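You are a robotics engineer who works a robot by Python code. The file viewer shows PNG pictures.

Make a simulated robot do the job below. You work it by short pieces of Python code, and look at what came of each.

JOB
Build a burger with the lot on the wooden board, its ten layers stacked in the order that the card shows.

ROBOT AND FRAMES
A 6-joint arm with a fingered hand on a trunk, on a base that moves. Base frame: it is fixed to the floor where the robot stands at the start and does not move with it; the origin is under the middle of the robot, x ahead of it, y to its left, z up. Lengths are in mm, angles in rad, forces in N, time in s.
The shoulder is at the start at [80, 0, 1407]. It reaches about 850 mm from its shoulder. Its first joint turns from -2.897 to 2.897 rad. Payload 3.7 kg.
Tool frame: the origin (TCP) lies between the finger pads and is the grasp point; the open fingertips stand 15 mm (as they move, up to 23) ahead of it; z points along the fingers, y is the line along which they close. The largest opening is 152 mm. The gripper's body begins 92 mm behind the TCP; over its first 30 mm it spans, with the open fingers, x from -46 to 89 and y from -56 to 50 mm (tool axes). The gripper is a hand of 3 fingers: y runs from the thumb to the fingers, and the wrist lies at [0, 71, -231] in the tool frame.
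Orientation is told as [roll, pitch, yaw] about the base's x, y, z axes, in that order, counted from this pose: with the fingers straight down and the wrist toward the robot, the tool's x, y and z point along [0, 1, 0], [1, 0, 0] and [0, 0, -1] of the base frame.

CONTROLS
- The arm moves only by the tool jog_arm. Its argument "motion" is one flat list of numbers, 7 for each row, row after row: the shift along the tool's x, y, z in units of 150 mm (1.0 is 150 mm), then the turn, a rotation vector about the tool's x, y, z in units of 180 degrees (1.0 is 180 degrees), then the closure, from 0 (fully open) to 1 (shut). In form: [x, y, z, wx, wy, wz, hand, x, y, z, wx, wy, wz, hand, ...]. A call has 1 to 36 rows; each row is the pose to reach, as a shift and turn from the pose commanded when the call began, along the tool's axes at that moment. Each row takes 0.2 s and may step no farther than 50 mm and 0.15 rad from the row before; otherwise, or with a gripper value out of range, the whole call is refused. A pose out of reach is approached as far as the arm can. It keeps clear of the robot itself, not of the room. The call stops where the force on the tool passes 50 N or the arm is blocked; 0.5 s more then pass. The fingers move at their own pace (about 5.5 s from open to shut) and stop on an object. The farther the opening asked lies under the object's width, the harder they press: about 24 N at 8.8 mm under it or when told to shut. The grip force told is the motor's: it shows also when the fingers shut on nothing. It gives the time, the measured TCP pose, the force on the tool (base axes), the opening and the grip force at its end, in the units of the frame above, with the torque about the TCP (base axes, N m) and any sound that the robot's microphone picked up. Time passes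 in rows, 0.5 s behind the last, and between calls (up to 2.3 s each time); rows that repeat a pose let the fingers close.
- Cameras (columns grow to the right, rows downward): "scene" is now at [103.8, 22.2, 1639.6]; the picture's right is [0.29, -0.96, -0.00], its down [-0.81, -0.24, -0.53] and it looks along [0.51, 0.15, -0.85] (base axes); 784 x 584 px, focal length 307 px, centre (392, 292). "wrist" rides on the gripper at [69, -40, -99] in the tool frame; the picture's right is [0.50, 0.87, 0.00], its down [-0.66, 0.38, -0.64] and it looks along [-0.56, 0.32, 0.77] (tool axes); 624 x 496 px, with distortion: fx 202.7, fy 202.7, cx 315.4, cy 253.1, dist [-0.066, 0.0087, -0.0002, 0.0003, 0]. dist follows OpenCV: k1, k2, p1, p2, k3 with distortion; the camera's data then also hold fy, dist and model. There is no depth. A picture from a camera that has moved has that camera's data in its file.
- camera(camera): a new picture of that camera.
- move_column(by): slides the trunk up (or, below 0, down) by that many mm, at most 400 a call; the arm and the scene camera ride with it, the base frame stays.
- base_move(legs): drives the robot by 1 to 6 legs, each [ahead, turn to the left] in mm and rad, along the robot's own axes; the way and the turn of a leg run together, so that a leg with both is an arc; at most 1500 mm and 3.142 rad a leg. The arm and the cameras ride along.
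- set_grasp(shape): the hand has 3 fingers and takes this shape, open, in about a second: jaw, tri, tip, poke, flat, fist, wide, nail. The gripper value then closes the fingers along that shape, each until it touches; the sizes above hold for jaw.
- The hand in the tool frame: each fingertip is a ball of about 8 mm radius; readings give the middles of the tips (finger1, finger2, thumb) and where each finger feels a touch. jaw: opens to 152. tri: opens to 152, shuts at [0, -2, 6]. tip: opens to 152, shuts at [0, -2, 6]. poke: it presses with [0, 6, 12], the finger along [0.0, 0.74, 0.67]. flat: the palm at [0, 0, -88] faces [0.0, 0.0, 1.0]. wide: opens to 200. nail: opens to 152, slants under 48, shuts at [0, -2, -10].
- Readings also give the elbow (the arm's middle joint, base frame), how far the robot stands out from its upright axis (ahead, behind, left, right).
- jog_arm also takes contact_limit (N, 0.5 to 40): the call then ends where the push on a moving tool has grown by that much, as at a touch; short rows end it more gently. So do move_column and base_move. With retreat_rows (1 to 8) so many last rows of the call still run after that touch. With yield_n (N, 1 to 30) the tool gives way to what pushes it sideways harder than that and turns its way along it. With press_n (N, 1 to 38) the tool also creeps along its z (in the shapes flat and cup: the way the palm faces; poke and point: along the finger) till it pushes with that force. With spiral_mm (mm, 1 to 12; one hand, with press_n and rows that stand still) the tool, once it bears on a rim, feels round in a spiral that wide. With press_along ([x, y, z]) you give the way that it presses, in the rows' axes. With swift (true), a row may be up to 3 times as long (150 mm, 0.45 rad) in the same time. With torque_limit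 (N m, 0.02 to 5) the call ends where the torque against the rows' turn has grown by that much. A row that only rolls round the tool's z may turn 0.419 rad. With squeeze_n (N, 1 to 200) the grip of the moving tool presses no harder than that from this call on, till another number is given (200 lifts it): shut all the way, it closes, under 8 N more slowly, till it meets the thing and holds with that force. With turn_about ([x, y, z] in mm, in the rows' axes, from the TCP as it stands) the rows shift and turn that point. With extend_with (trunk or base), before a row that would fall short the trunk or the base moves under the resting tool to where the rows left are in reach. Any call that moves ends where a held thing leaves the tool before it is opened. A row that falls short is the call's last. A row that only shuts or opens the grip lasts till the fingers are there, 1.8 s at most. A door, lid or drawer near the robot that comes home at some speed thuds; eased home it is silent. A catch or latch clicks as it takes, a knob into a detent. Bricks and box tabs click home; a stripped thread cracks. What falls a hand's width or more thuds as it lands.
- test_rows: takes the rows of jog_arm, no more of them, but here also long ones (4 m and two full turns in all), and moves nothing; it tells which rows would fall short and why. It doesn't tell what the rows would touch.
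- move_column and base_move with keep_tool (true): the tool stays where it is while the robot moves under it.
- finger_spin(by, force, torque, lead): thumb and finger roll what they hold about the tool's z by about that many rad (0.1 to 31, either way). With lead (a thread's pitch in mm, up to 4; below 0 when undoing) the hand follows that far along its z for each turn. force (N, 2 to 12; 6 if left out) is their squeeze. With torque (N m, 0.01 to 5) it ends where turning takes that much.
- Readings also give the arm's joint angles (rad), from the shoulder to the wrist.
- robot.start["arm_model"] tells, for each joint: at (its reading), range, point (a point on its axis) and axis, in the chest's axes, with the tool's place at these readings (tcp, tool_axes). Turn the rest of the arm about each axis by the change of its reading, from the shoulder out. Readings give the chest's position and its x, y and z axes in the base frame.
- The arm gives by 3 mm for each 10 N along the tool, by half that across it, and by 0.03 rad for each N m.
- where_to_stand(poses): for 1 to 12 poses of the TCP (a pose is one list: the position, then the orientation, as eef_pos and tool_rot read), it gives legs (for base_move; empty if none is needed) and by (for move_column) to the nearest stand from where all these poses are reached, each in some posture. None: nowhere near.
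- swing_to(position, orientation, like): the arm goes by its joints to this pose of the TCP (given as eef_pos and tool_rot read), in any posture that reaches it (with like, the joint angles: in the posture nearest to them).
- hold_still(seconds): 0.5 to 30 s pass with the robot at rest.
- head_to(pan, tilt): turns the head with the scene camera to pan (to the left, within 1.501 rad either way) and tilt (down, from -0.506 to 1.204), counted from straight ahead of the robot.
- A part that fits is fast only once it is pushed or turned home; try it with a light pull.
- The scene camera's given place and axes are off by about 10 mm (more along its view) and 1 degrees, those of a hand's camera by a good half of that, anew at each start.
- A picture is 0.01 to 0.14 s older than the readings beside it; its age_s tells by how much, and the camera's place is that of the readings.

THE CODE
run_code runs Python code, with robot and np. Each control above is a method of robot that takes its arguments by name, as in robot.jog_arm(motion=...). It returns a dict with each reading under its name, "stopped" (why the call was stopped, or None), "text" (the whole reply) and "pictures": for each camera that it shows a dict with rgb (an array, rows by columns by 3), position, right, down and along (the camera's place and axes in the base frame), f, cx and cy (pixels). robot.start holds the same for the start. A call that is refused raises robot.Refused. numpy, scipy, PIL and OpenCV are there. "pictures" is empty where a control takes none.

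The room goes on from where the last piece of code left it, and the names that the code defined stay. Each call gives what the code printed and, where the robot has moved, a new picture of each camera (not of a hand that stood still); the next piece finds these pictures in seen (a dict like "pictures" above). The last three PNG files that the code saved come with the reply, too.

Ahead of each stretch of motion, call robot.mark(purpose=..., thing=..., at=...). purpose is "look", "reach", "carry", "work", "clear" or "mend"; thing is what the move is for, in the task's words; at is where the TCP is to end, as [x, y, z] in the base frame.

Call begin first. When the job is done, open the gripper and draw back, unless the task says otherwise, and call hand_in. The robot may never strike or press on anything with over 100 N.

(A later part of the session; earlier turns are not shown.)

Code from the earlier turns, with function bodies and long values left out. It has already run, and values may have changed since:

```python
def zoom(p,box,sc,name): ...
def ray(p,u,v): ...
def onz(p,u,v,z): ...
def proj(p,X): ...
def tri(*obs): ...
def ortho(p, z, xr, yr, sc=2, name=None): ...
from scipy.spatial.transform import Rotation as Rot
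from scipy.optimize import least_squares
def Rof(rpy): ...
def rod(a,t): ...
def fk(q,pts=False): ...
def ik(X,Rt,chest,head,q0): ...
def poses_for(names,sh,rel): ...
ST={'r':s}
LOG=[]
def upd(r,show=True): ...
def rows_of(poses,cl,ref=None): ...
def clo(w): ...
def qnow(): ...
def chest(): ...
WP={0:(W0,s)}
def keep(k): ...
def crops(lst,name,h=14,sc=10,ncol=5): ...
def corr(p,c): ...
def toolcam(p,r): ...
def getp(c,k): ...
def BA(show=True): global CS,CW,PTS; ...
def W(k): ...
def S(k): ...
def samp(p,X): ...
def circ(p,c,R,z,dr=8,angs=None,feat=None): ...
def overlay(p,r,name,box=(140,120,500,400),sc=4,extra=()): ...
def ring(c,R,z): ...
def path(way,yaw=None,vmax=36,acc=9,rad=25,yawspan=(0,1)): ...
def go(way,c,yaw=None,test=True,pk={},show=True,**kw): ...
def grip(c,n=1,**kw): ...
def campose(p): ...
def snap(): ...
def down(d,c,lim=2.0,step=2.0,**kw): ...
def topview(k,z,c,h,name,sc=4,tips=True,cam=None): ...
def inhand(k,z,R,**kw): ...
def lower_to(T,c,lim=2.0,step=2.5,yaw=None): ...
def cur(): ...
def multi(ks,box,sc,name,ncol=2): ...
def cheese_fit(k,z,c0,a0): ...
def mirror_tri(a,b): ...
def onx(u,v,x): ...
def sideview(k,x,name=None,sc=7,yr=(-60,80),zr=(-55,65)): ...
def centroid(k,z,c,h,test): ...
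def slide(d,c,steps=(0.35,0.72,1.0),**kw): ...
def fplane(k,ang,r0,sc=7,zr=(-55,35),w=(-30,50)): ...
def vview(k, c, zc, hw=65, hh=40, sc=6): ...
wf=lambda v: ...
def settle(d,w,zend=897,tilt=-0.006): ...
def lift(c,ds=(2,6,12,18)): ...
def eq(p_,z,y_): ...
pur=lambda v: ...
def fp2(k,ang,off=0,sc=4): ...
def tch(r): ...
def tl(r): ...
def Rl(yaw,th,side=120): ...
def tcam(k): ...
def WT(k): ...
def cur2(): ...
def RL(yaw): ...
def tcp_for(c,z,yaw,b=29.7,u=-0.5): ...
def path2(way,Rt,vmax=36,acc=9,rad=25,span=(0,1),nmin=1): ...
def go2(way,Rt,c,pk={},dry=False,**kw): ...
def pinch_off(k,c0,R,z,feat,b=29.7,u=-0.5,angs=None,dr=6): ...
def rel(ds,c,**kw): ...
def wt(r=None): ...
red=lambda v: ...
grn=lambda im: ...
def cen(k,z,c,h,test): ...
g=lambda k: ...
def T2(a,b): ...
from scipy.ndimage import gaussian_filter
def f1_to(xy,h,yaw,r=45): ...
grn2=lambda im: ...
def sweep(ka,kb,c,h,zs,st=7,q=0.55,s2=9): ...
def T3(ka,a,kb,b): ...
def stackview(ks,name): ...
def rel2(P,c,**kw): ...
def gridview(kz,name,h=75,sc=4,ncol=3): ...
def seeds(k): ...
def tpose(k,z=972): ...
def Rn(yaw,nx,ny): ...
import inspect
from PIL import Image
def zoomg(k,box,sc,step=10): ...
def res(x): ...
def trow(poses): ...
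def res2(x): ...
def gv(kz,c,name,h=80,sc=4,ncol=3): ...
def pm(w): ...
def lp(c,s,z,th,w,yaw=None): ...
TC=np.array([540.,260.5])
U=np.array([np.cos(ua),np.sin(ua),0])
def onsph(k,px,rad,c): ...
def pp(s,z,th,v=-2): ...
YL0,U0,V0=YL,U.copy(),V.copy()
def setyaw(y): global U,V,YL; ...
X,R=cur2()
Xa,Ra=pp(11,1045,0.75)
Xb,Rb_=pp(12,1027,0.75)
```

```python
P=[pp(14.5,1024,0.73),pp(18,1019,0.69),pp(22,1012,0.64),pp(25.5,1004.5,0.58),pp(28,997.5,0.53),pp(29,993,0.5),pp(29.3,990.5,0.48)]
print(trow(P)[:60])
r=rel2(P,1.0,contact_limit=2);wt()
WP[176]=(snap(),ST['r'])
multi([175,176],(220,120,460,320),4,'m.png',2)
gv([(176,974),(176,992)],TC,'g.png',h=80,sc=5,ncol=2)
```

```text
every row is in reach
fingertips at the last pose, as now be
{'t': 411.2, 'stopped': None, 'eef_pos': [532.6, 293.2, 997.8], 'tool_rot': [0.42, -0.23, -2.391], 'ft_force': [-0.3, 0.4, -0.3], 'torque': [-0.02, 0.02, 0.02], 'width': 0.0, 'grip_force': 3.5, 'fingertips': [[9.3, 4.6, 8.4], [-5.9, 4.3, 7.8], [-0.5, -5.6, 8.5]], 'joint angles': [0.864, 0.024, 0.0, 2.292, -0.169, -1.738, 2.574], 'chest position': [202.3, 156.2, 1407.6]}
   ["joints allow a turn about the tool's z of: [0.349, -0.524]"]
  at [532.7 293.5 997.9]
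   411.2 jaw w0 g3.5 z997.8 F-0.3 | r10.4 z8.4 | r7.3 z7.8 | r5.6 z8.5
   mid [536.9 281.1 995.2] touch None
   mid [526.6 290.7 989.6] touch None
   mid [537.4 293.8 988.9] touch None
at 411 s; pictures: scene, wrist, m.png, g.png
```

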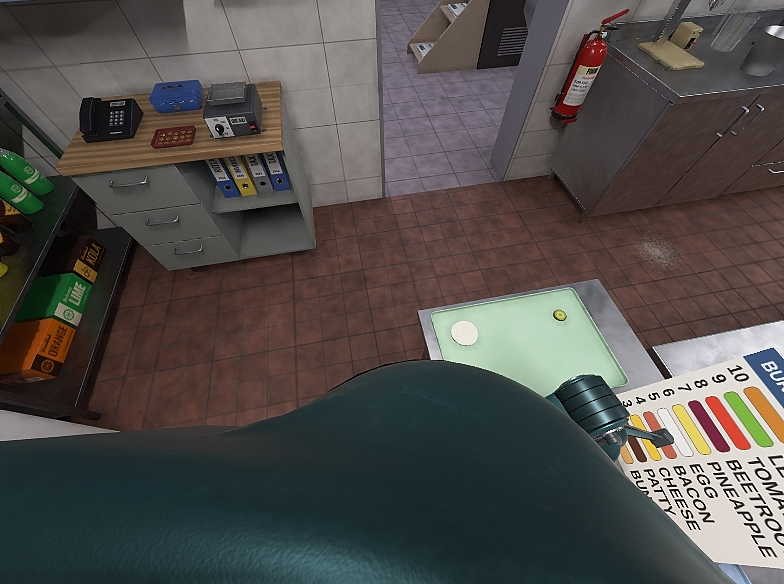

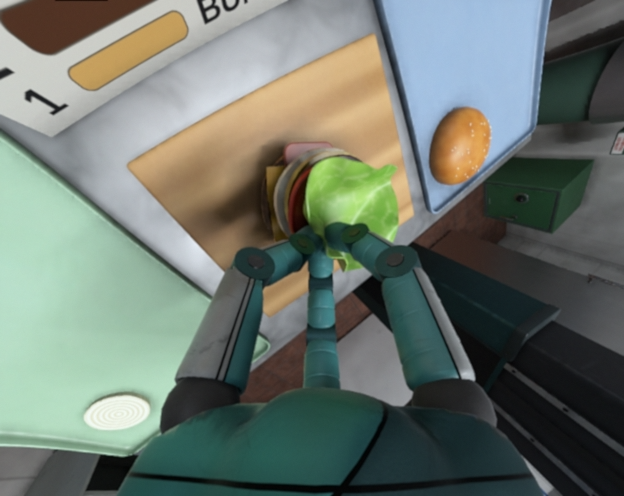

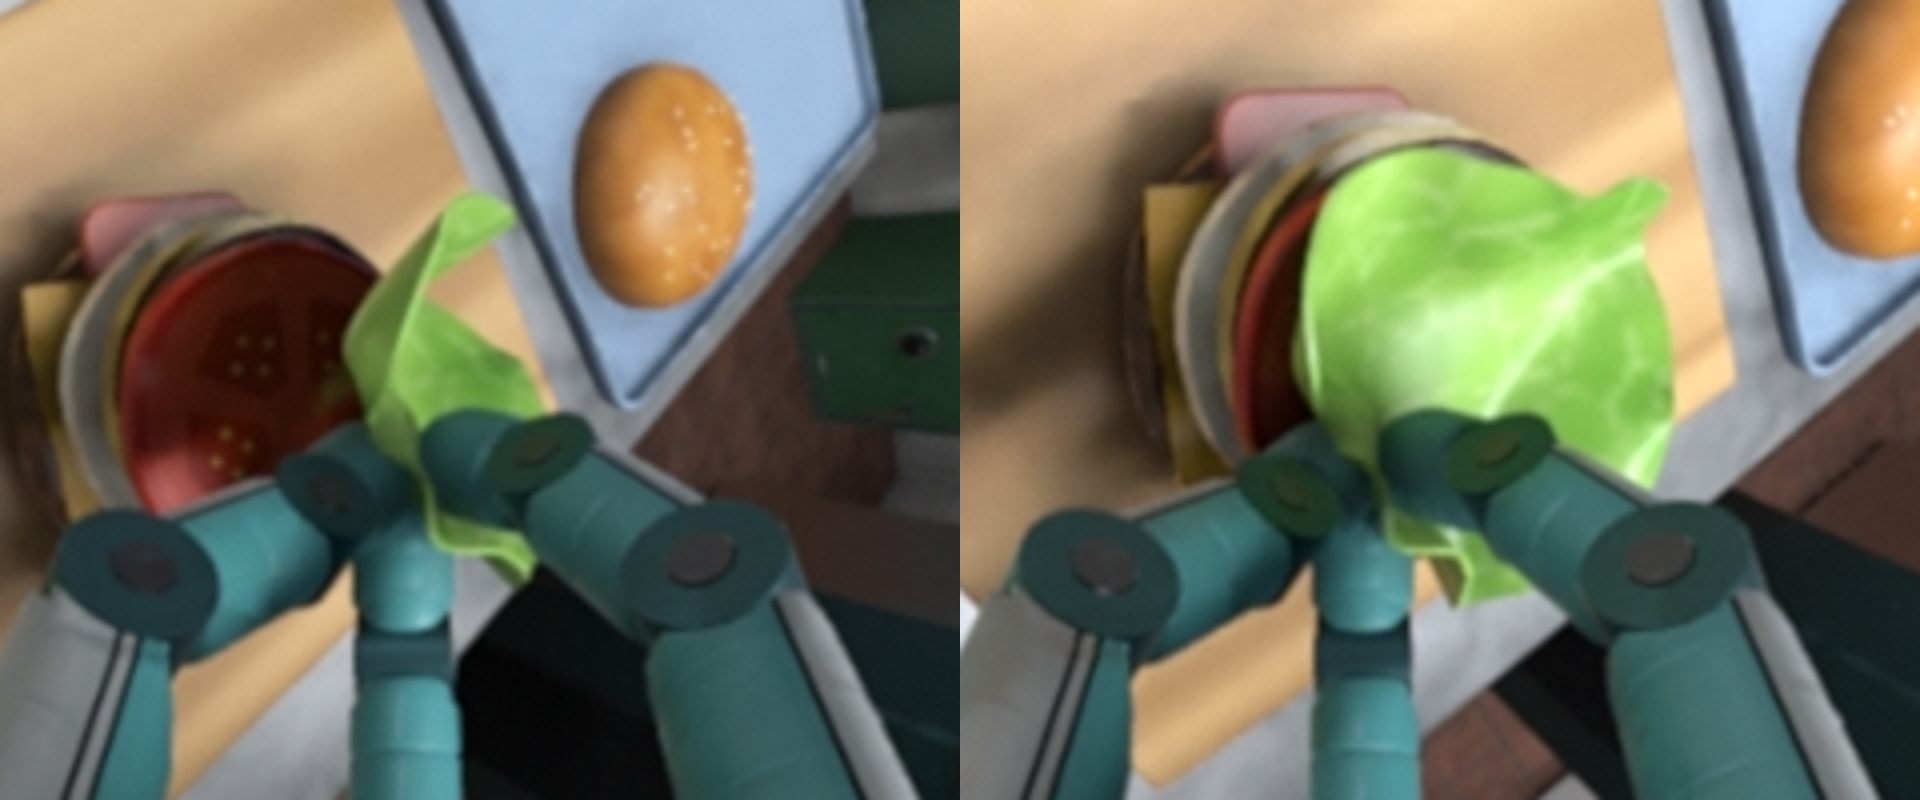

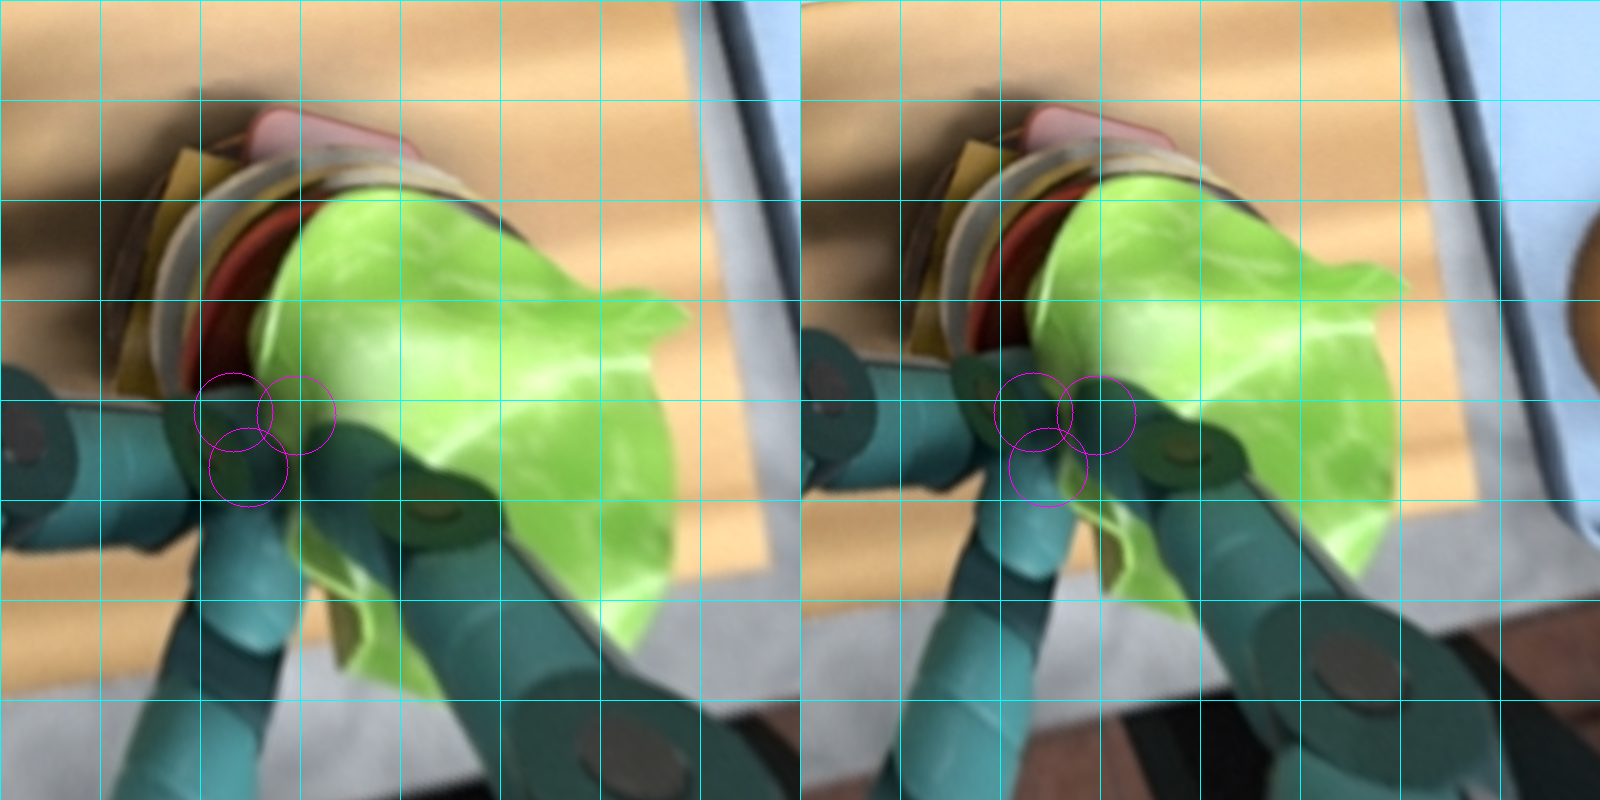

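```python
X,R=cur2()
robot.mark(purpose='clear',thing='lettuce',at=(X+22*U+[0,0,42]).tolist())
sh=np.array([-1.5,1,0])
ds=[sh*0.5,sh+[0,0,0.5],sh+[0,0,1.5],sh+U*1+[0,0,2.5],sh+U*2+[0,0,3],sh+U*4+[0,0,3.5],sh+U*7+[0,0,5],sh+U*12+[0,0,9],sh+U*17+[0,0,16],sh+U*20+[0,0,26],sh+U*21+[0,0,36],sh+U*21+[0,0,42]]
r=rel(ds,[clo(w) for w in (6,12,18,24,30,30,30,30,30,30,30,30)],squeeze_n=200)
WP[177]=(snap(),ST['r'])
multi([176,177],(220,120,460,320),4,'m.png',2)
gv([(177,974),(177,992)],TC,'g.png',h=80,sc=5,ncol=2)
```

```text
{'t': 414.5, 'stopped': None, 'eef_pos': [526.7, 314.7, 1037.4], 'tool_rot': [0.422, -0.23, -2.391], 'ft_force': [0.0, -0.6, -0.2], 'torque': [0.01, 0.01, -0.03], 'width': 29.5, 'grip_force': 0.1, 'fingertips': [[21.0, 11.8, 6.0], [-19.5, 11.7, 6.5], [0.2, -23.1, 5.7]], 'joint angles': [0.782, 0.124, 0.0, 2.367, -0.225, -1.92, 2.595], 'chest position': [202.4, 156.3, 1407.6]}
   ["joints allow a turn about the tool's z of: [0.524, -0.175]"]
  at [ 526.7  314.2 1038.5]
   414.5 jaw w30 g0.1 z1037.4 F-0.2 | r24.1 z6.0 | r22.7 z6.5 | r23.1 z5.7
at 414 s; pictures: scene, wrist, m.png, g.png
```

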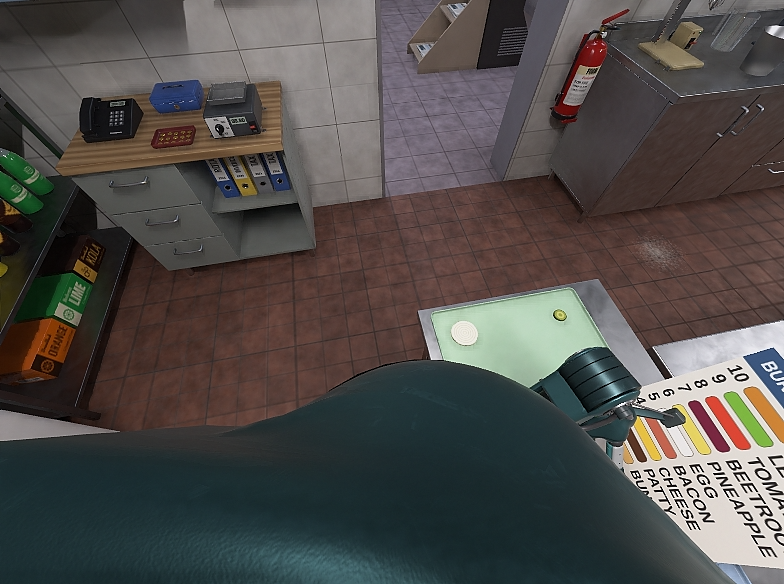

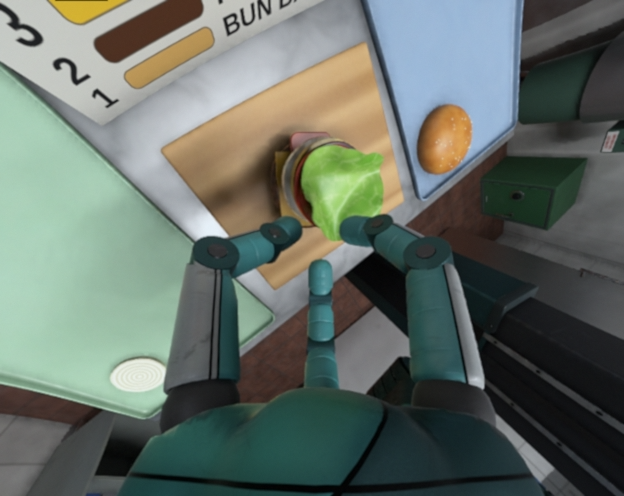

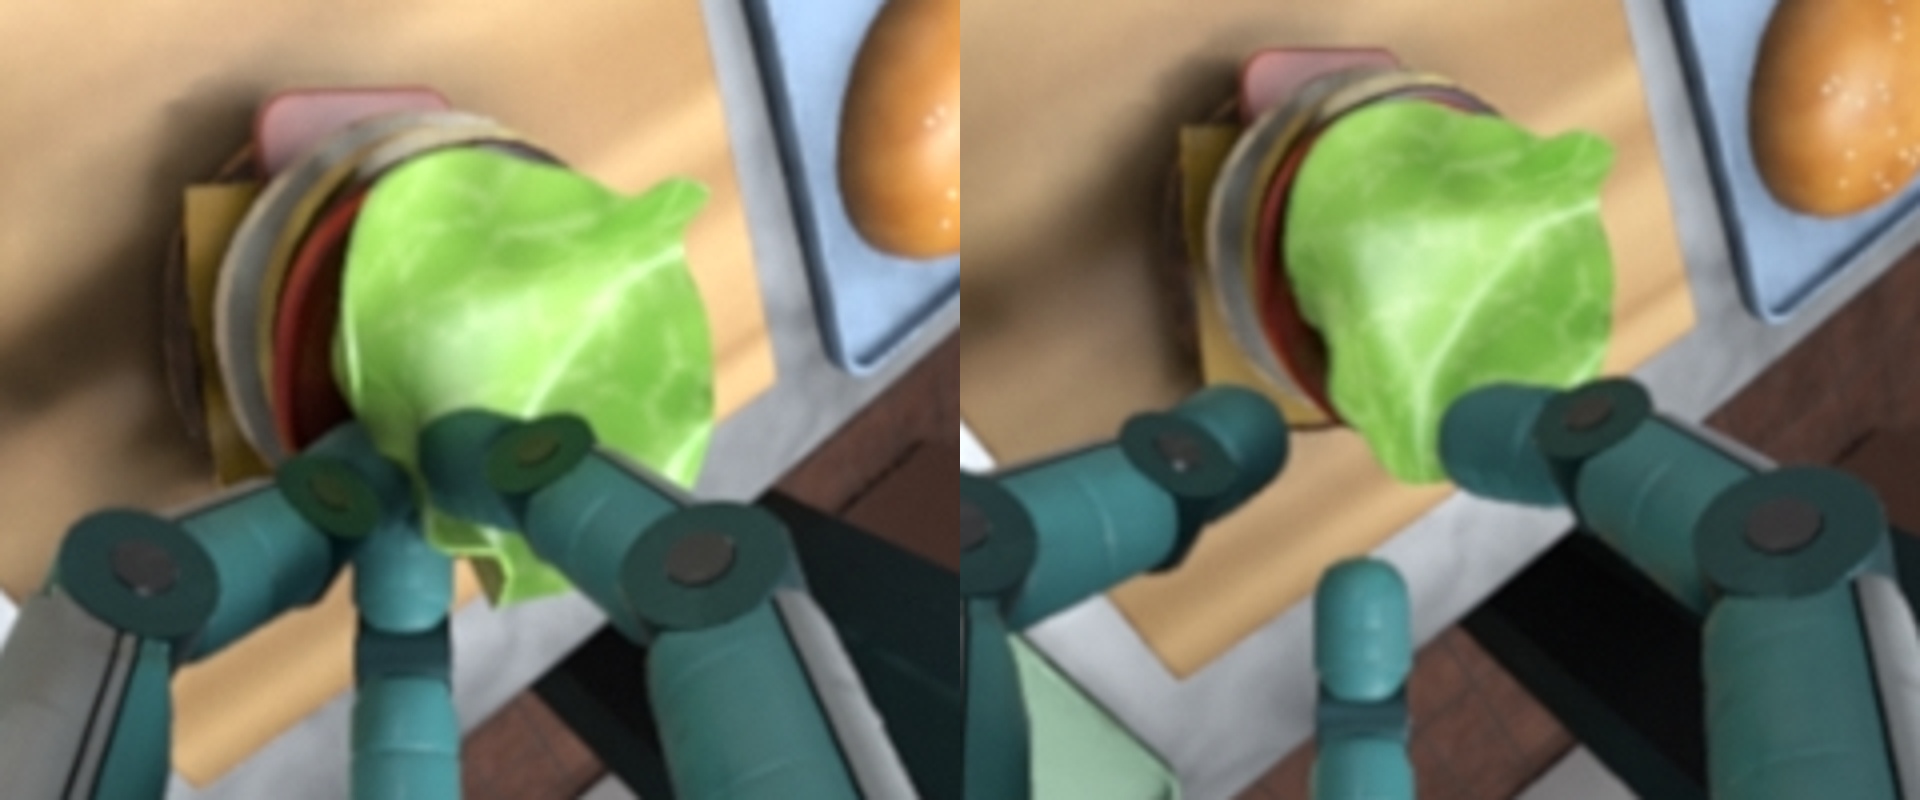

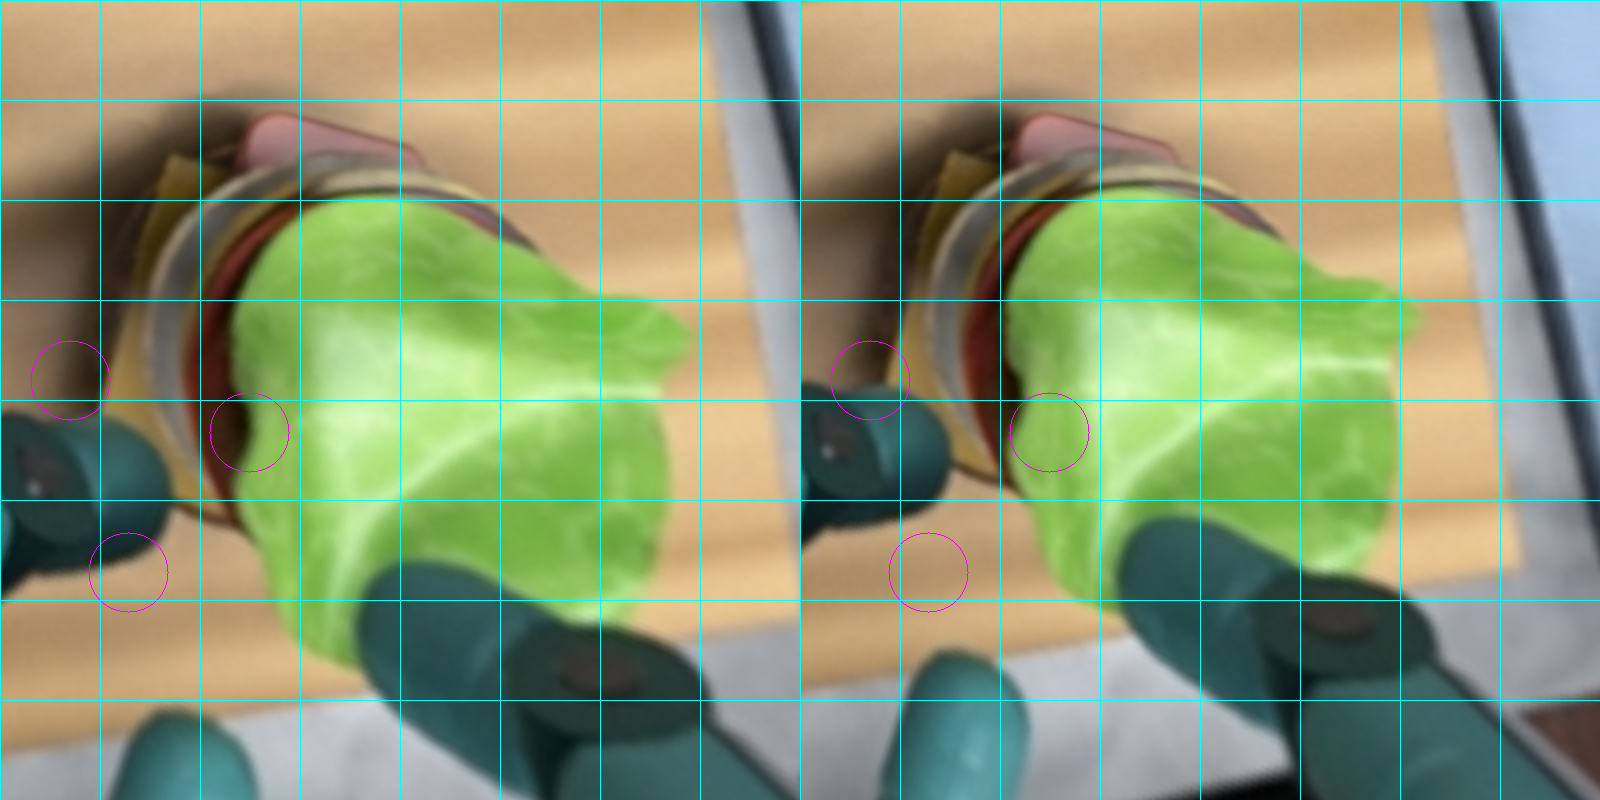

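```python
BT=np.array([520.,12.])
gv([(151,890),(156,890),(162,890)],BT,'g.png',h=100,sc=3,ncol=3)
for k in (151,156,162): print(k,WT(k)['position'].round(0))
P=path2([[528,215,1040],[521,30,1000],[520,12,945]],Rof([0,0,-2.75]),vmax=26,acc=7,rad=45,span=(0,0.8))
print(len(P),trow(P+[(np.array([520,12,901.]),Rof([0,0,-2.75]))]))
for r_ in LOG:
    if WP[2][1]['t']<=r_['t']<=WP[8][1]['t']+1: print(tl(r_), np.round(r_['tool_rot'],3), r_.get('stopped'))
```

```text
151 [ 613.  182. 1088.]
156 [ 613.  200. 1109.]
162 [ 757.  -99. 1022.]
16 every row is in reach
fingertips at the last pose, as now bent (base frame): [[517.0, -10.0, 896.0], [501.0, 27.0, 896.0], [541.0, 22.0, 896.0]]
8.5 jaw w131 g0.0 z1006.3 F0.5 | r74.9 z6.1 | r75.2 z6.5 | r74.7 z6.2 [ 0.     0.    -2.586] None
10.6 jaw w117 g0.1 z899.7 F3.0 | r67.7 z6.6 (4.8 -0.5 8.9) | r68.2 z5.8 (4.6 0.3 8.5) | r68.3 z6.5 [ 1.000e-03  0.000e+00 -2.088e+00] None
12.2 jaw w98 g6.0 z900.4 F0.2 | r55.7 z6.7 (-6.6 -0.0 -1.2) | r55.8 z6.6 (-5.2 0.1 -0.2) | r57.8 z6.0 (-5.7 -1.3 -1.6) [-1.000e-03  0.000e+00 -2.088e+00] None
15.1 jaw w93 g5.9 z914.0 F-0.2 | r52.9 z6.3 (-6.0 0.9 -0.2) | r54.5 z5.9 (-7.7 1.6 0.2) | r55.8 z6.4 (-6.0 -1.7 -2.5) [ 0.003 -0.003 -2.052] None
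16.2 jaw w93 g5.8 z913.3 F-0.2 | r52.9 z7.4 (-6.6 2.6 -1.7) | r54.5 z5.9 (-7.1 1.1 0.8) | r55.8 z6.4 (-5.8 -0.8 -2.5) [ 0.003 -0.003 -2.052] stopped in row 3: the force on the tool changed by as much as was asked; the commanded pose now lies on the row's line, as far along as the tool got
17.1 jaw w93 g6.7 z912.8 F9.3 | r52.2 z6.0 (-1.9 1.0 4.8) | r54.5 z5.9 (-1.8 1.1 5.8) | r55.8 z6.4 (-5.8 -0.5 -2.7) [ 0.003 -0.003 -2.05 ] None
18.2 jaw w109 g0.1 z913.8 F-0.2 | r63.6 z6.6 | r63.8 z6.2 | r66.3 z5.9 [ 3.000e-03 -2.000e-03 -2.052e+00] None
at 414 s; pictures: scene, wrist, g.png
```

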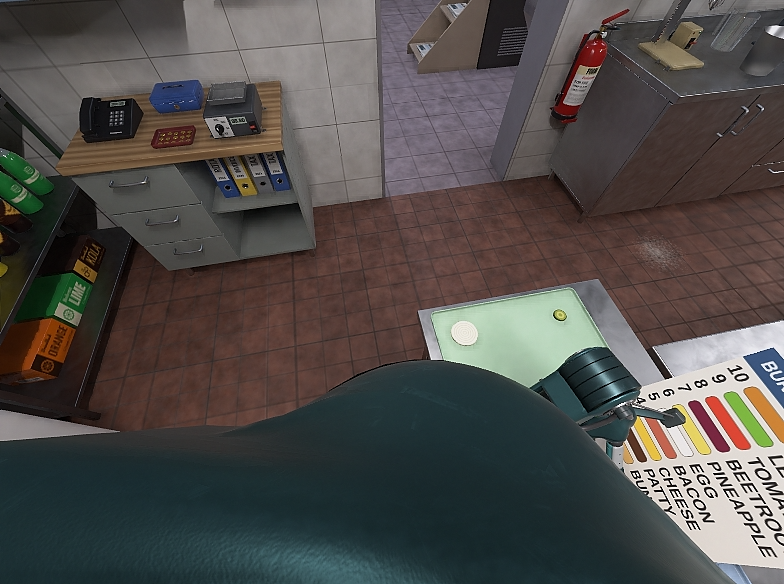

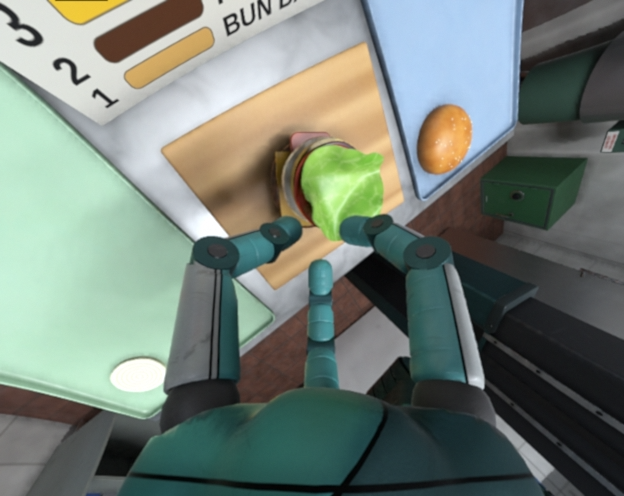

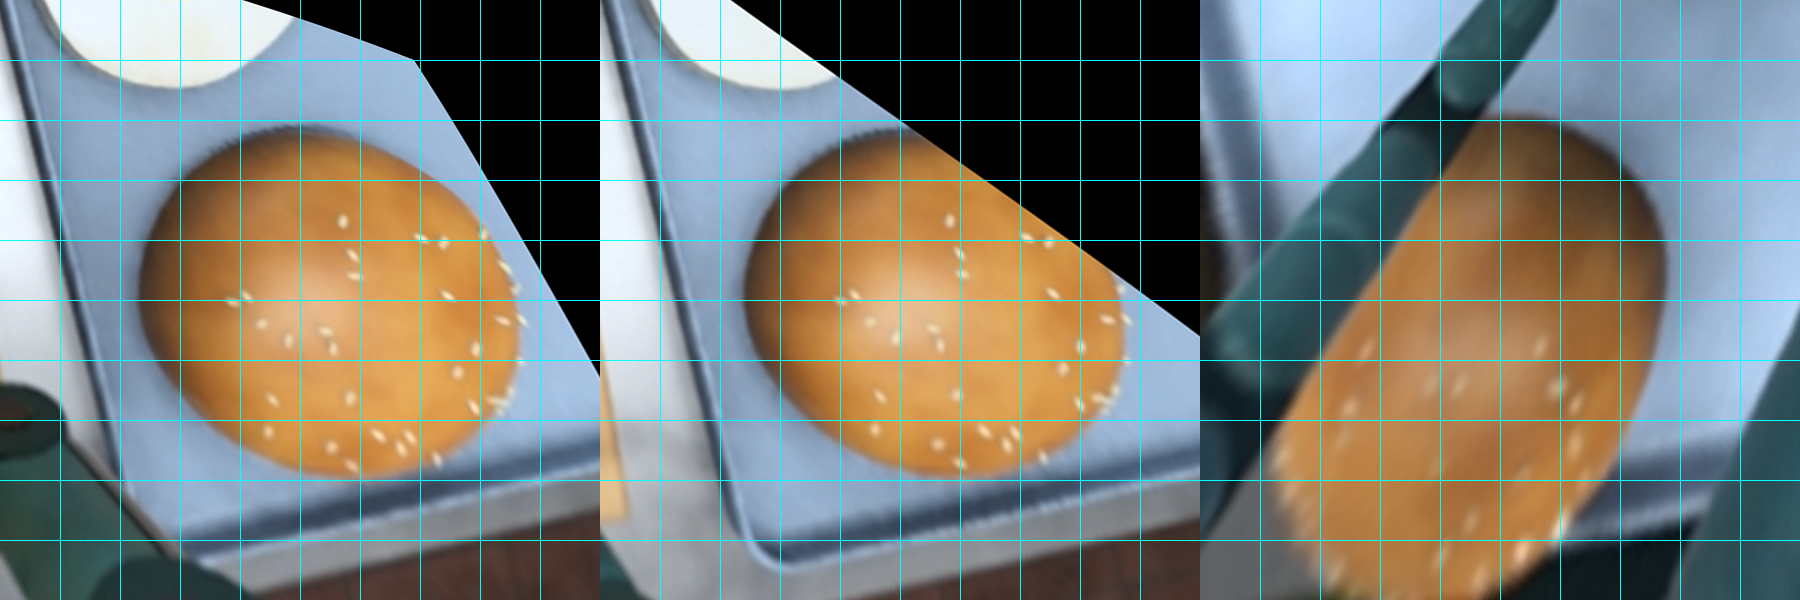

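```python
BT=np.array([521.,11.])
robot.mark(purpose='reach',thing='bun top',at=[521,11,901])
r=go2([[528,200,1040],[521,25,1005],[521,11,944]],Rof([0,0,-2.75]),clo(126),pk=dict(vmax=26,acc=7,rad=45,span=(0,0.8)));wt()
WP[178]=(snap(),ST['r']);print(campose(WP[178][0])[0])
print(circ(WT(178),BT,53,892,dr=7,angs=np.arange(-140,70,3)))
gv([(178,892)],BT,'g.png',h=90,sc=5,ncol=1)
Image.fromarray(zoomg(178,(30,230,250,400),7)).save('m.png')
```

```text
{'t': 418.4, 'stopped': None, 'eef_pos': [521.0, 11.8, 944.0], 'tool_rot': [0.002, -0.003, -2.749], 'ft_force': [-0.1, 0.5, 1.1], 'torque': [-0.03, -0.02, -0.01], 'width': 125.9, 'grip_force': 0.2, 'fingertips': [[60.7, 35.2, 6.6], [-61.9, 35.8, 7.5], [0.1, -70.7, 7.0]], 'joint angles': [2.136, 0.182, 0.0, 1.904, 0.653, -1.751, 2.168], 'chest position': [202.2, 156.3, 1407.6]}
   ["joints allow a turn about the tool's z of: [0.873, -0.349]"]
  at [519.9  11.8 945.2]
   mid [510.6 -57.8 938.8] touch None
   mid [463.1  55.3 937.7] touch None
   mid [585.2  38.8 937.9] touch None
[519.13586066  11.82044274 946.0041713 ]
(array([519.8,  11.9,  54.7]), 0.29)
at 418 s; pictures: scene, wrist, g.png, m.png
```

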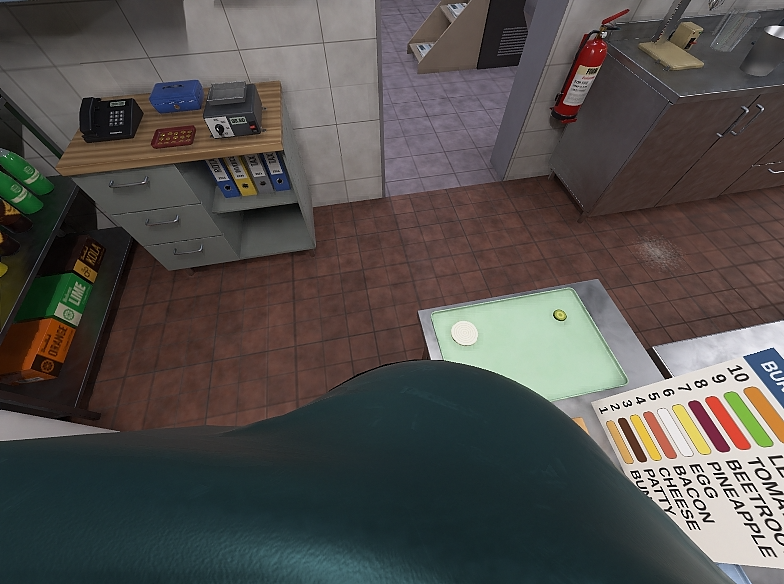

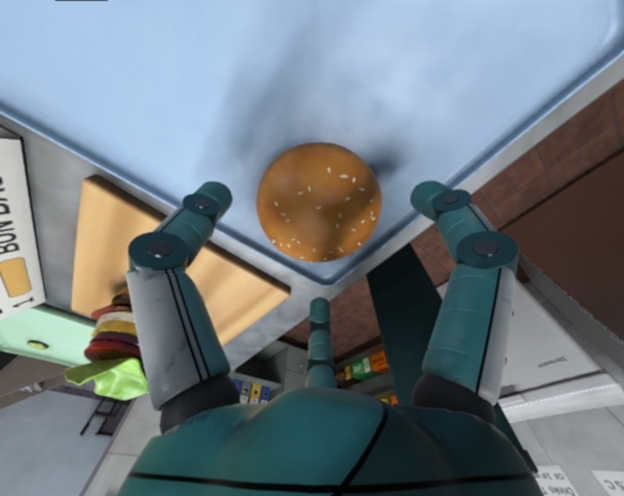

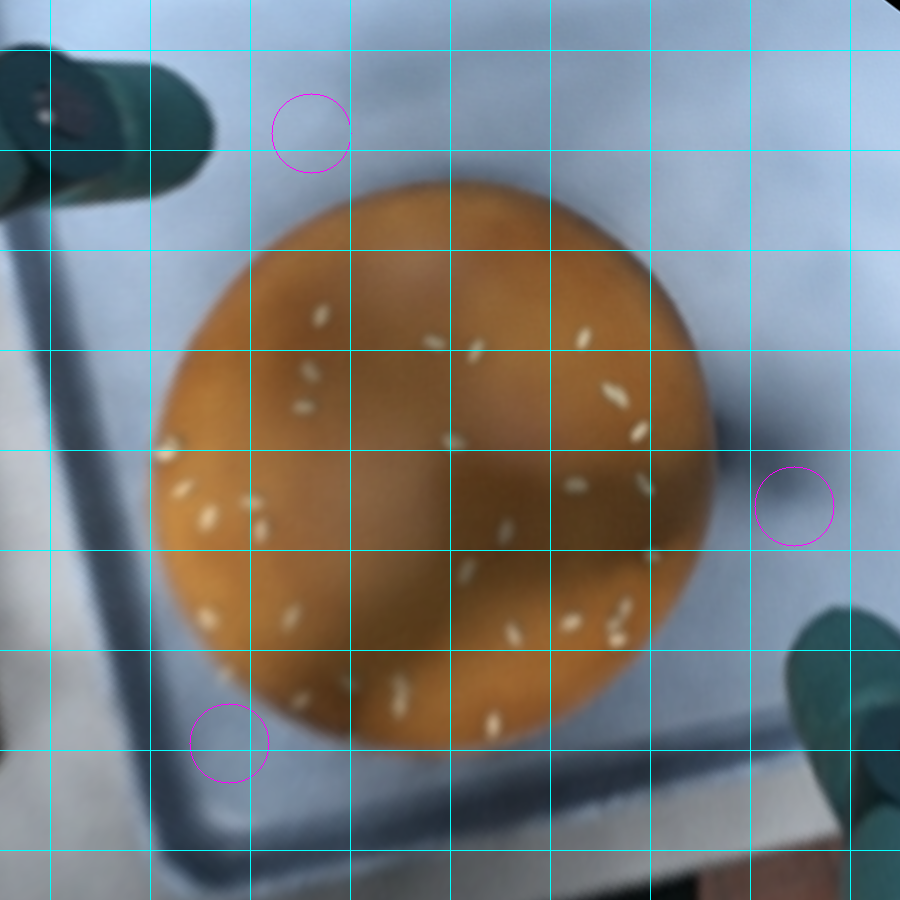

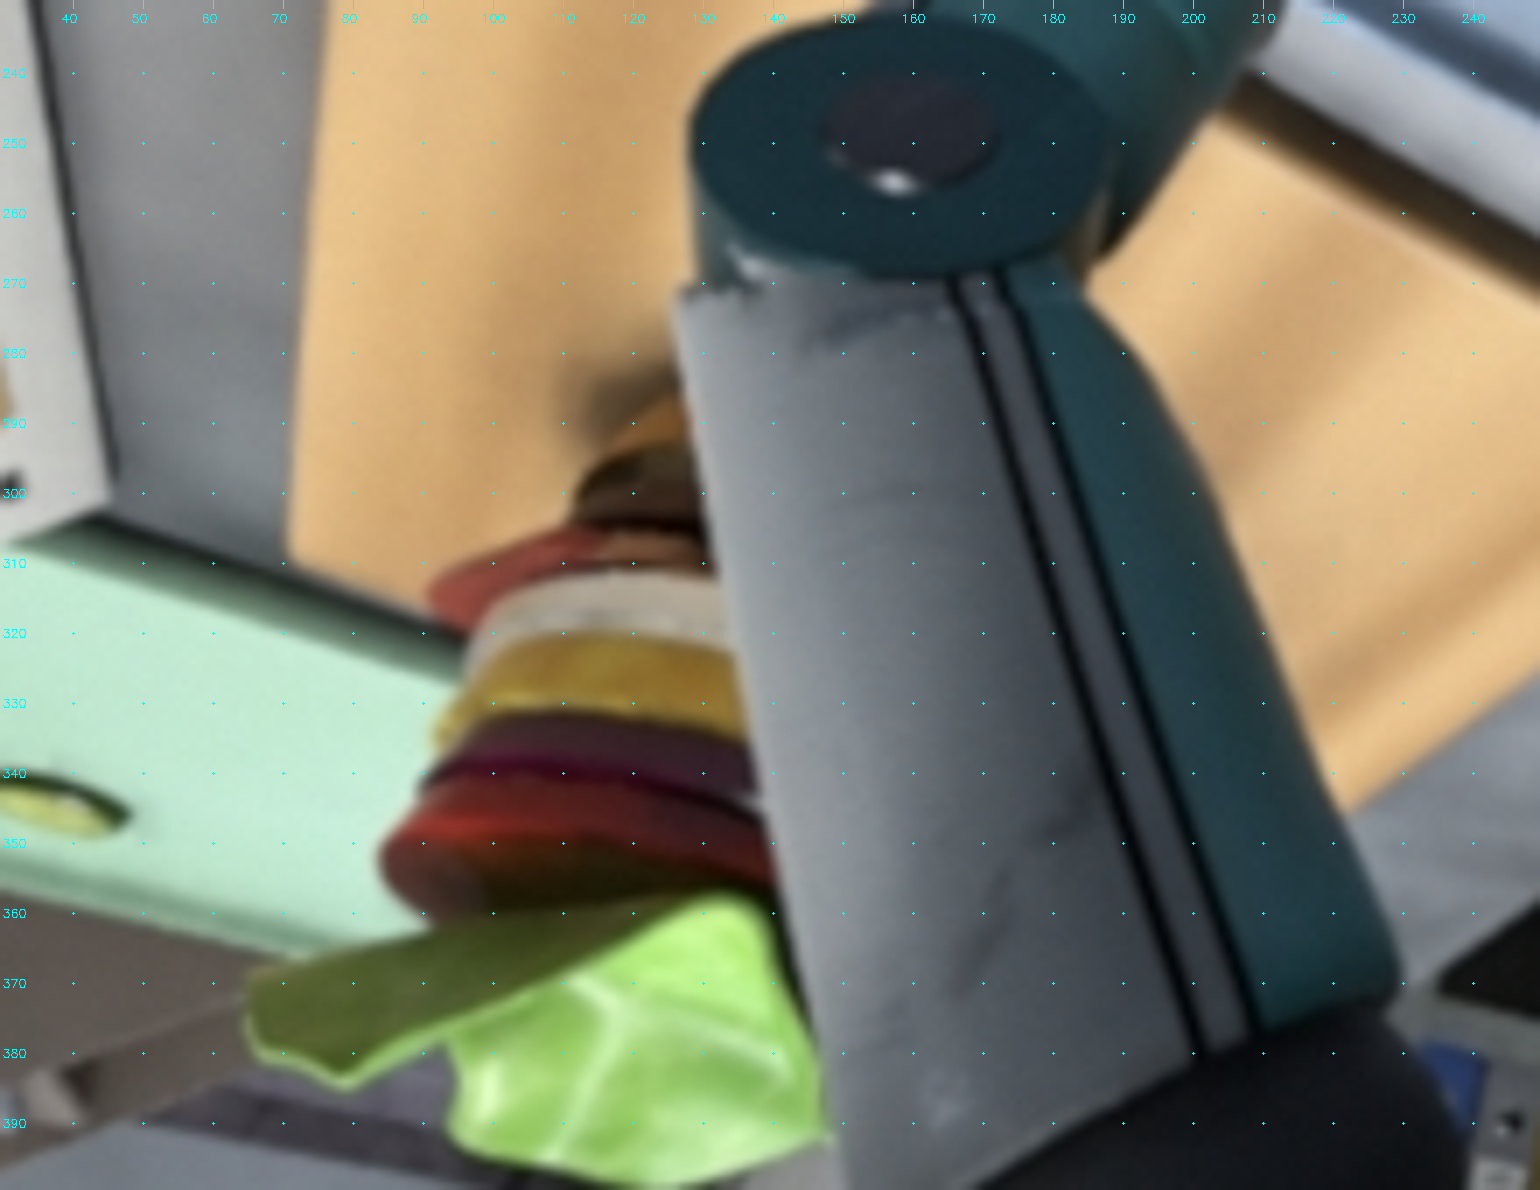

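```python
X,R=cur2()
zs_=[941,934,925,916,909,904.5,902,900.8]
r=rel([(0.9*min(1,(i+1)/3),0,z-X[2]) for i,z in enumerate(zs_)],[clo(w) for w in (126,124,122,120,118,118,118,118)])
r=grip(clo(80),1,squeeze_n=5);print(tl(r))
WP[179]=(snap(),ST['r'])
if r['grip_force']>2.5 and r['width']>90:
    robot.mark(purpose='carry',thing='bun top',at=[TC[0],TC[1],997])
    r=rel([(0,0,2),(0,0,7),(0,0,14),(0,0,20)],clo(80))
WP[180]=(snap(),ST['r'])
multi([179,180],(200,130,440,330),4,'m.png',2)
```

```text
{'t': 420.3, 'stopped': None, 'eef_pos': [522.4, 11.1, 900.2], 'tool_rot': [0.002, -0.003, -2.747], 'ft_force': [0.1, 0.2, 0.1], 'torque': [-0.03, -0.03, -0.01], 'width': 115.2, 'grip_force': 0.1, 'fingertips': [[57.6, 33.3, 5.9], [-58.0, 32.9, 6.5], [0.4, -67.1, 6.0]], 'joint angles': [2.133, 0.145, 0.0, 1.78, 0.641, -1.62, 2.072], 'chest position': [202.2, 156.3, 1407.6]}
   ["joints allow a turn about the tool's z of: [0.873, -0.698]"]
  at [521.7  11.6 901.2]
   420.3 jaw w115 g0.1 z900.2 F0.1 | r66.5 z5.9 | r66.7 z6.5 | r67.1 z6.0
{'t': 421.3, 'stopped': None, 'eef_pos': [522.5, 10.8, 900.6], 'tool_rot': [0.002, -0.001, -2.747], 'ft_force': [0.9, 0.9, 0.5], 'torque': [-0.01, -0.03, -0.01], 'width': 100.6, 'grip_force': 5.3, 'fingertips': [[50.8, 28.6, 6.5], [-50.6, 28.6, 5.3], [0.8, -58.8, 7.0]], 'joint angles': [2.135, 0.147, 0.0, 1.78, 0.641, -1.621, 2.073], 'chest position': [202.3, 156.2, 1407.6]}
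   ['mean force: [0.14, -0.02, -0.19]', 'touch: [[44.1, 27.1, 7.6], [-45.0, 26.6, 6.3], [-1.7, -52.4, 6.5]]', "joints allow a turn about the tool's z of: [0.873, -0.698]"]
421.3 jaw w101 g5.3 z900.6 F0.5 | r58.3 z6.5 (-6.6 2.1 1.1) | r58.1 z5.3 (-5.8 -1.1 1.0) | r58.8 z7.0 (-6.4 -2.5 -0.5)
{'t': 422.6, 'stopped': None, 'eef_pos': [523.0, 12.9, 921.1], 'tool_rot': [0.002, -0.001, -2.747], 'ft_force': [0.2, -0.5, -0.2], 'torque': [0.02, 0.01, -0.02], 'width': 97.9, 'grip_force': 4.8, 'fingertips': [[48.4, 28.3, 5.9], [-48.1, 28.2, 6.0], [0.0, -57.4, 5.7]], 'joint angles': [2.131, 0.162, 0.0, 1.834, 0.644, -1.676, 2.117], 'chest position': [202.3, 156.2, 1407.6]}
   ['touch: [[42.7, 26.4, 7.0], [-42.7, 24.9, 6.4], [-1.2, -51.5, 8.2]]', "joints allow a turn about the tool's z of: [0.873, -0.524]"]
  at [523.1  12.4 921.4]
   422.6 jaw w98 g4.8 z921.1 F-0.2 | r56.1 z5.9 (-5.9 1.2 1.1) | r55.8 z6.0 (-6.3 0.2 0.4) | r57.4 z5.7 (-5.9 -1.2 2.5)
at 423 s; pictures: scene, wrist, m.png
```

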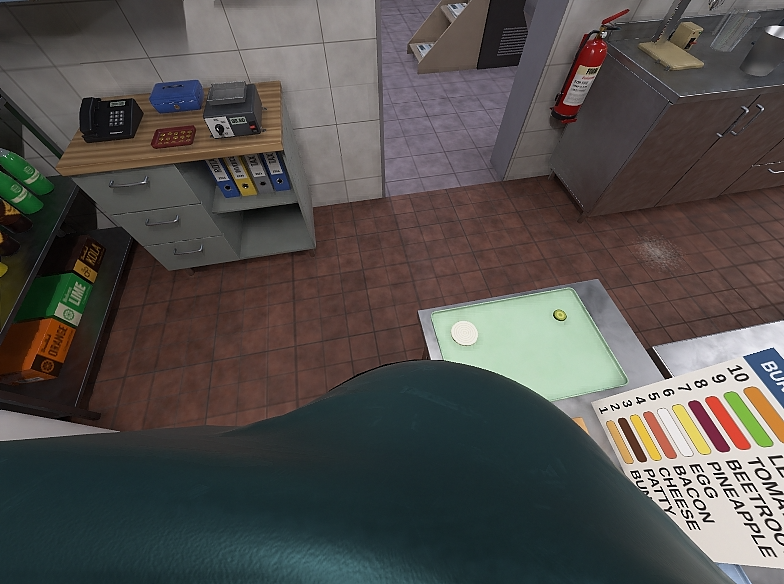

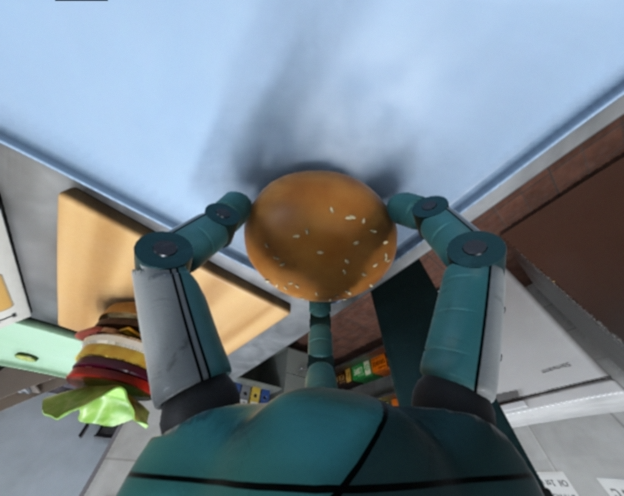

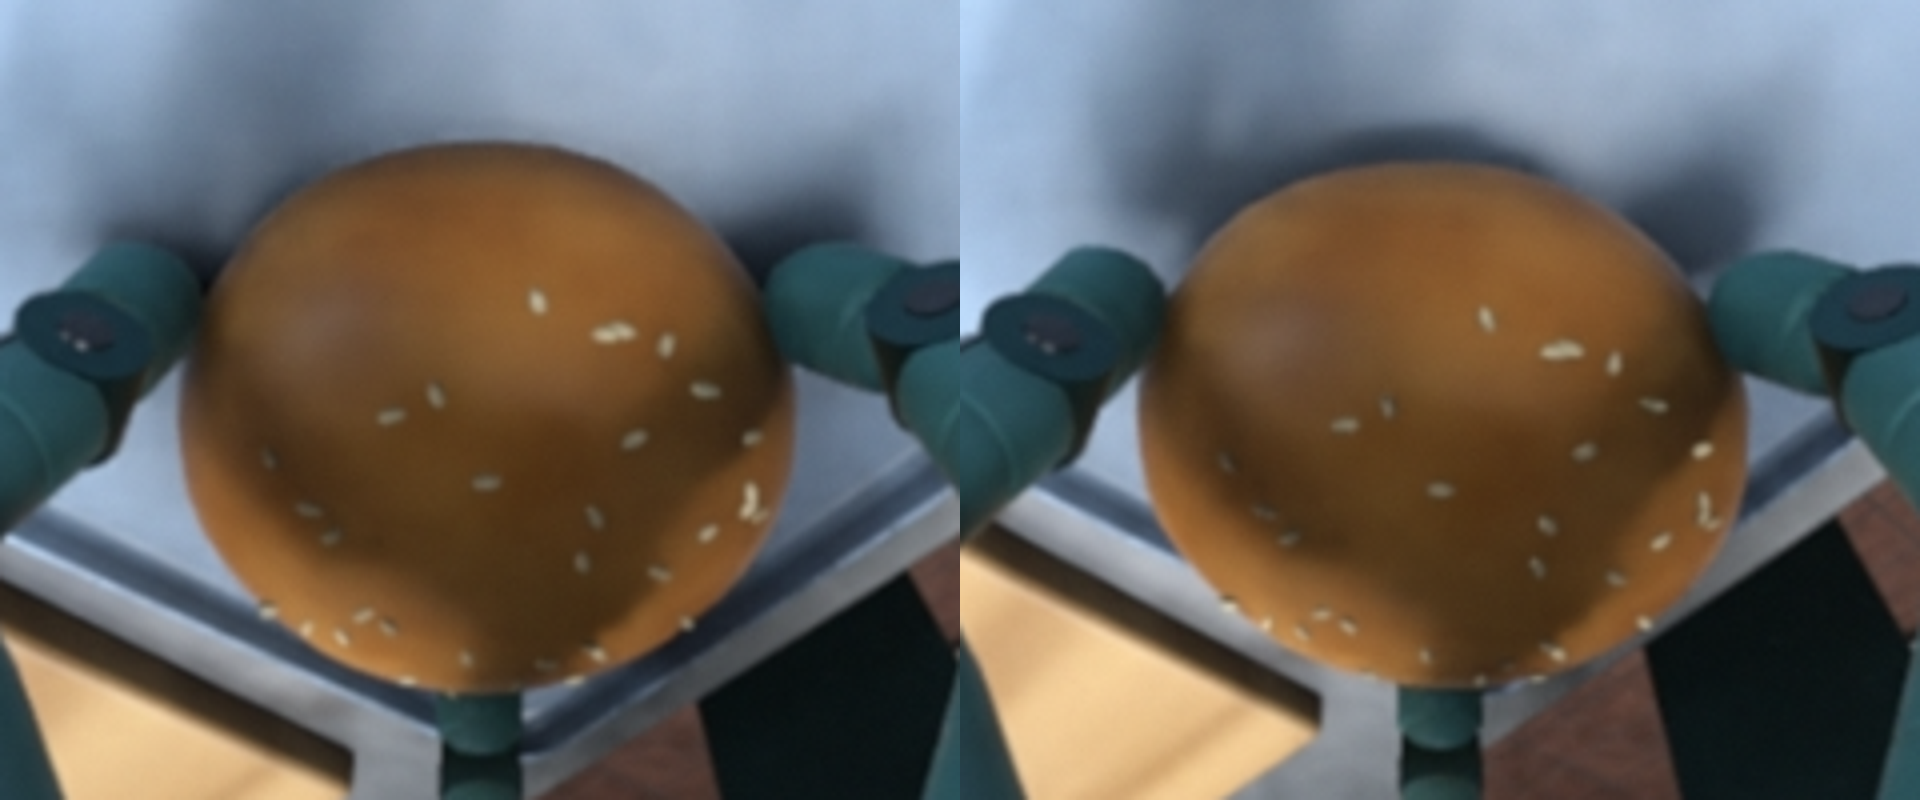

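```python
sa=np.array([(538,302),(667,346),(705,391),(435,396),(391,417),(487,483),(635,440),(594,517),(582,562),(658,574),(708,533),(270,460),(309,511),(331,538),(387,627),(364,615),(466,658),(686,624)])/4+[200,130]-0.5
def dome(k,px,c,z0=884.8):
    o,d=ray(WT(k),*px);S=np.array([53,53,33.]);C=np.r_[c,z0+7];oo=(o-C)/S;dd=d/S
    A_=dd@dd;B_=oo@dd;t=(-B_-np.sqrt(max(0,B_*B_-A_*(oo@oo-1))))/A_;return o+t*d
Xg_,Rg_=campose(WP[179][0]);cb=np.r_[Xg_[:2],884.8]
SD=np.array([dome(179,p,cb[:2]) for p in sa])-cb
def refine(k,uv,rad=3):
    im=WP[k][0]['rgb'].astype(float);f=gaussian_filter(im[...,2],0.7)-gaussian_filter(im[...,2],3);out=[]
    for u,v in uv:
        i,j=int(round(v)),int(round(u));w=f[i-rad:i+rad+1,j-rad:j+rad+1];a,b=np.unravel_index(w.argmax(),w.shape);i+=a-rad;j+=b-rad
        w=np.clip(f[i-2:i+3,j-2:j+3]-0.3*f[i,j],0,None)+1e-9;g=np.arange(-2,3);out.append((j+(w.sum(0)@g)/w.sum(),i+(w.sum(1)@g)/w.sum()))
    return np.array(out)
SD=np.array([dome(179,p,cb[:2]) for p in refine(179,sa,2)])-cb
def bunpose(k,uv,x0):
    o=least_squares(lambda x:(proj(WT(k),SD@Rot.from_rotvec(x[3:]).as_matrix().T+x[:3])-uv).ravel(),x0,loss='cauchy',f_scale=0.5,x_scale=[1,1,1,.02,.02,.02])
    Xh,Rh=campose(WP[k][0]);n=Rot.from_rotvec(o.x[3:]).as_matrix()[:,2]
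    print(k,'base centre',o.x[:3].round(1),'rel TCP',(o.x[:3]-Xh).round(1),'normal',n.round(3),'res',np.median(abs(o.fun)).round(2));return o.x
sb=np.array([(1487,318),(1615,362),(1654,406),(1388,407),(1346,425),(1441,490),(1585,451),(1548,525),(1537,567),(1617,579),(1661,542),(1225,464),(1265,513),(1289,539),(1348,626),(1323,614),(1426,656),(1646,625)],float)
sb=(sb-[960,0])/4+[200,130]-0.5
bunpose(179,refine(179,sa,2),np.r_[cb,0,0,0])
BX=bunpose(180,refine(180,sb,2),np.r_[cb+[0,0,20],0,0,0])
```

```text
179 base centre [521.3  11.6 884.8] rel TCP [ -0.   -0.  -17.4] normal [0. 0. 1.] res 0.0
180 base centre [521.7  12.  902.7] rel TCP [ -1.5  -0.1 -18.9] normal [0.002 0.058 0.998] res 0.31
at 423 s; pictures: none, as the robot has not moved
```

```python
r=rel([(0,0,4),(0,0,10),(0,0,14)],clo(80))
WP[181]=(snap(),ST['r'])
def track(k,kp,xp):
    Xa,Ra=campose(WP[kp][0]);Xb,Rb2=campose(WP[k][0]);D=Rb2@Ra.T
    x0=np.r_[Xb+D@(xp[:3]-Xa),(Rot.from_matrix(D)*Rot.from_rotvec(xp[3:])).as_rotvec()]
    uv=proj(WT(k),SD@Rot.from_rotvec(x0[3:]).as_matrix().T+x0[:3])
    return bunpose(k,refine(k,uv,3),x0)
BX1=track(181,180,BX)
multi([180,181],(200,130,440,330),4,'m.png',2)
```

```text
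{'t': 423.6, 'stopped': None, 'eef_pos': [523.1, 13.2, 934.0], 'tool_rot': [0.002, -0.001, -2.747], 'ft_force': [0.0, 0.2, -1.0], 'torque': [0.0, 0.0, -0.02], 'width': 95.8, 'grip_force': 5.1, 'fingertips': [[47.0, 27.3, 6.1], [-47.6, 26.9, 6.2], [0.0, -57.4, 5.7]], 'joint angles': [2.135, 0.175, 0.0, 1.874, 0.648, -1.719, 2.147], 'chest position': [202.3, 156.2, 1407.6]}
   ['touch: [[41.0, 25.1, 5.7], [-42.5, 24.6, 6.9], [-1.8, -51.7, 7.7]]', "joints allow a turn about the tool's z of: [0.873, -0.524]"]
  at [522.4  11.8 934.7]
   423.6 jaw w96 g5.1 z934.0 F-1.0 | r54.4 z6.1 (-6.3 1.1 -0.4) | r54.7 z6.2 (-5.6 -0.6 0.7) | r57.4 z5.7 (-5.7 -1.8 2.0)
181 base centre [519.9  10.8 916.1] rel TCP [ -2.1  -0.  -19.1] normal [0.01  0.079 0.997] res 0.34
at 424 s; pictures: scene, wrist, m.png
```

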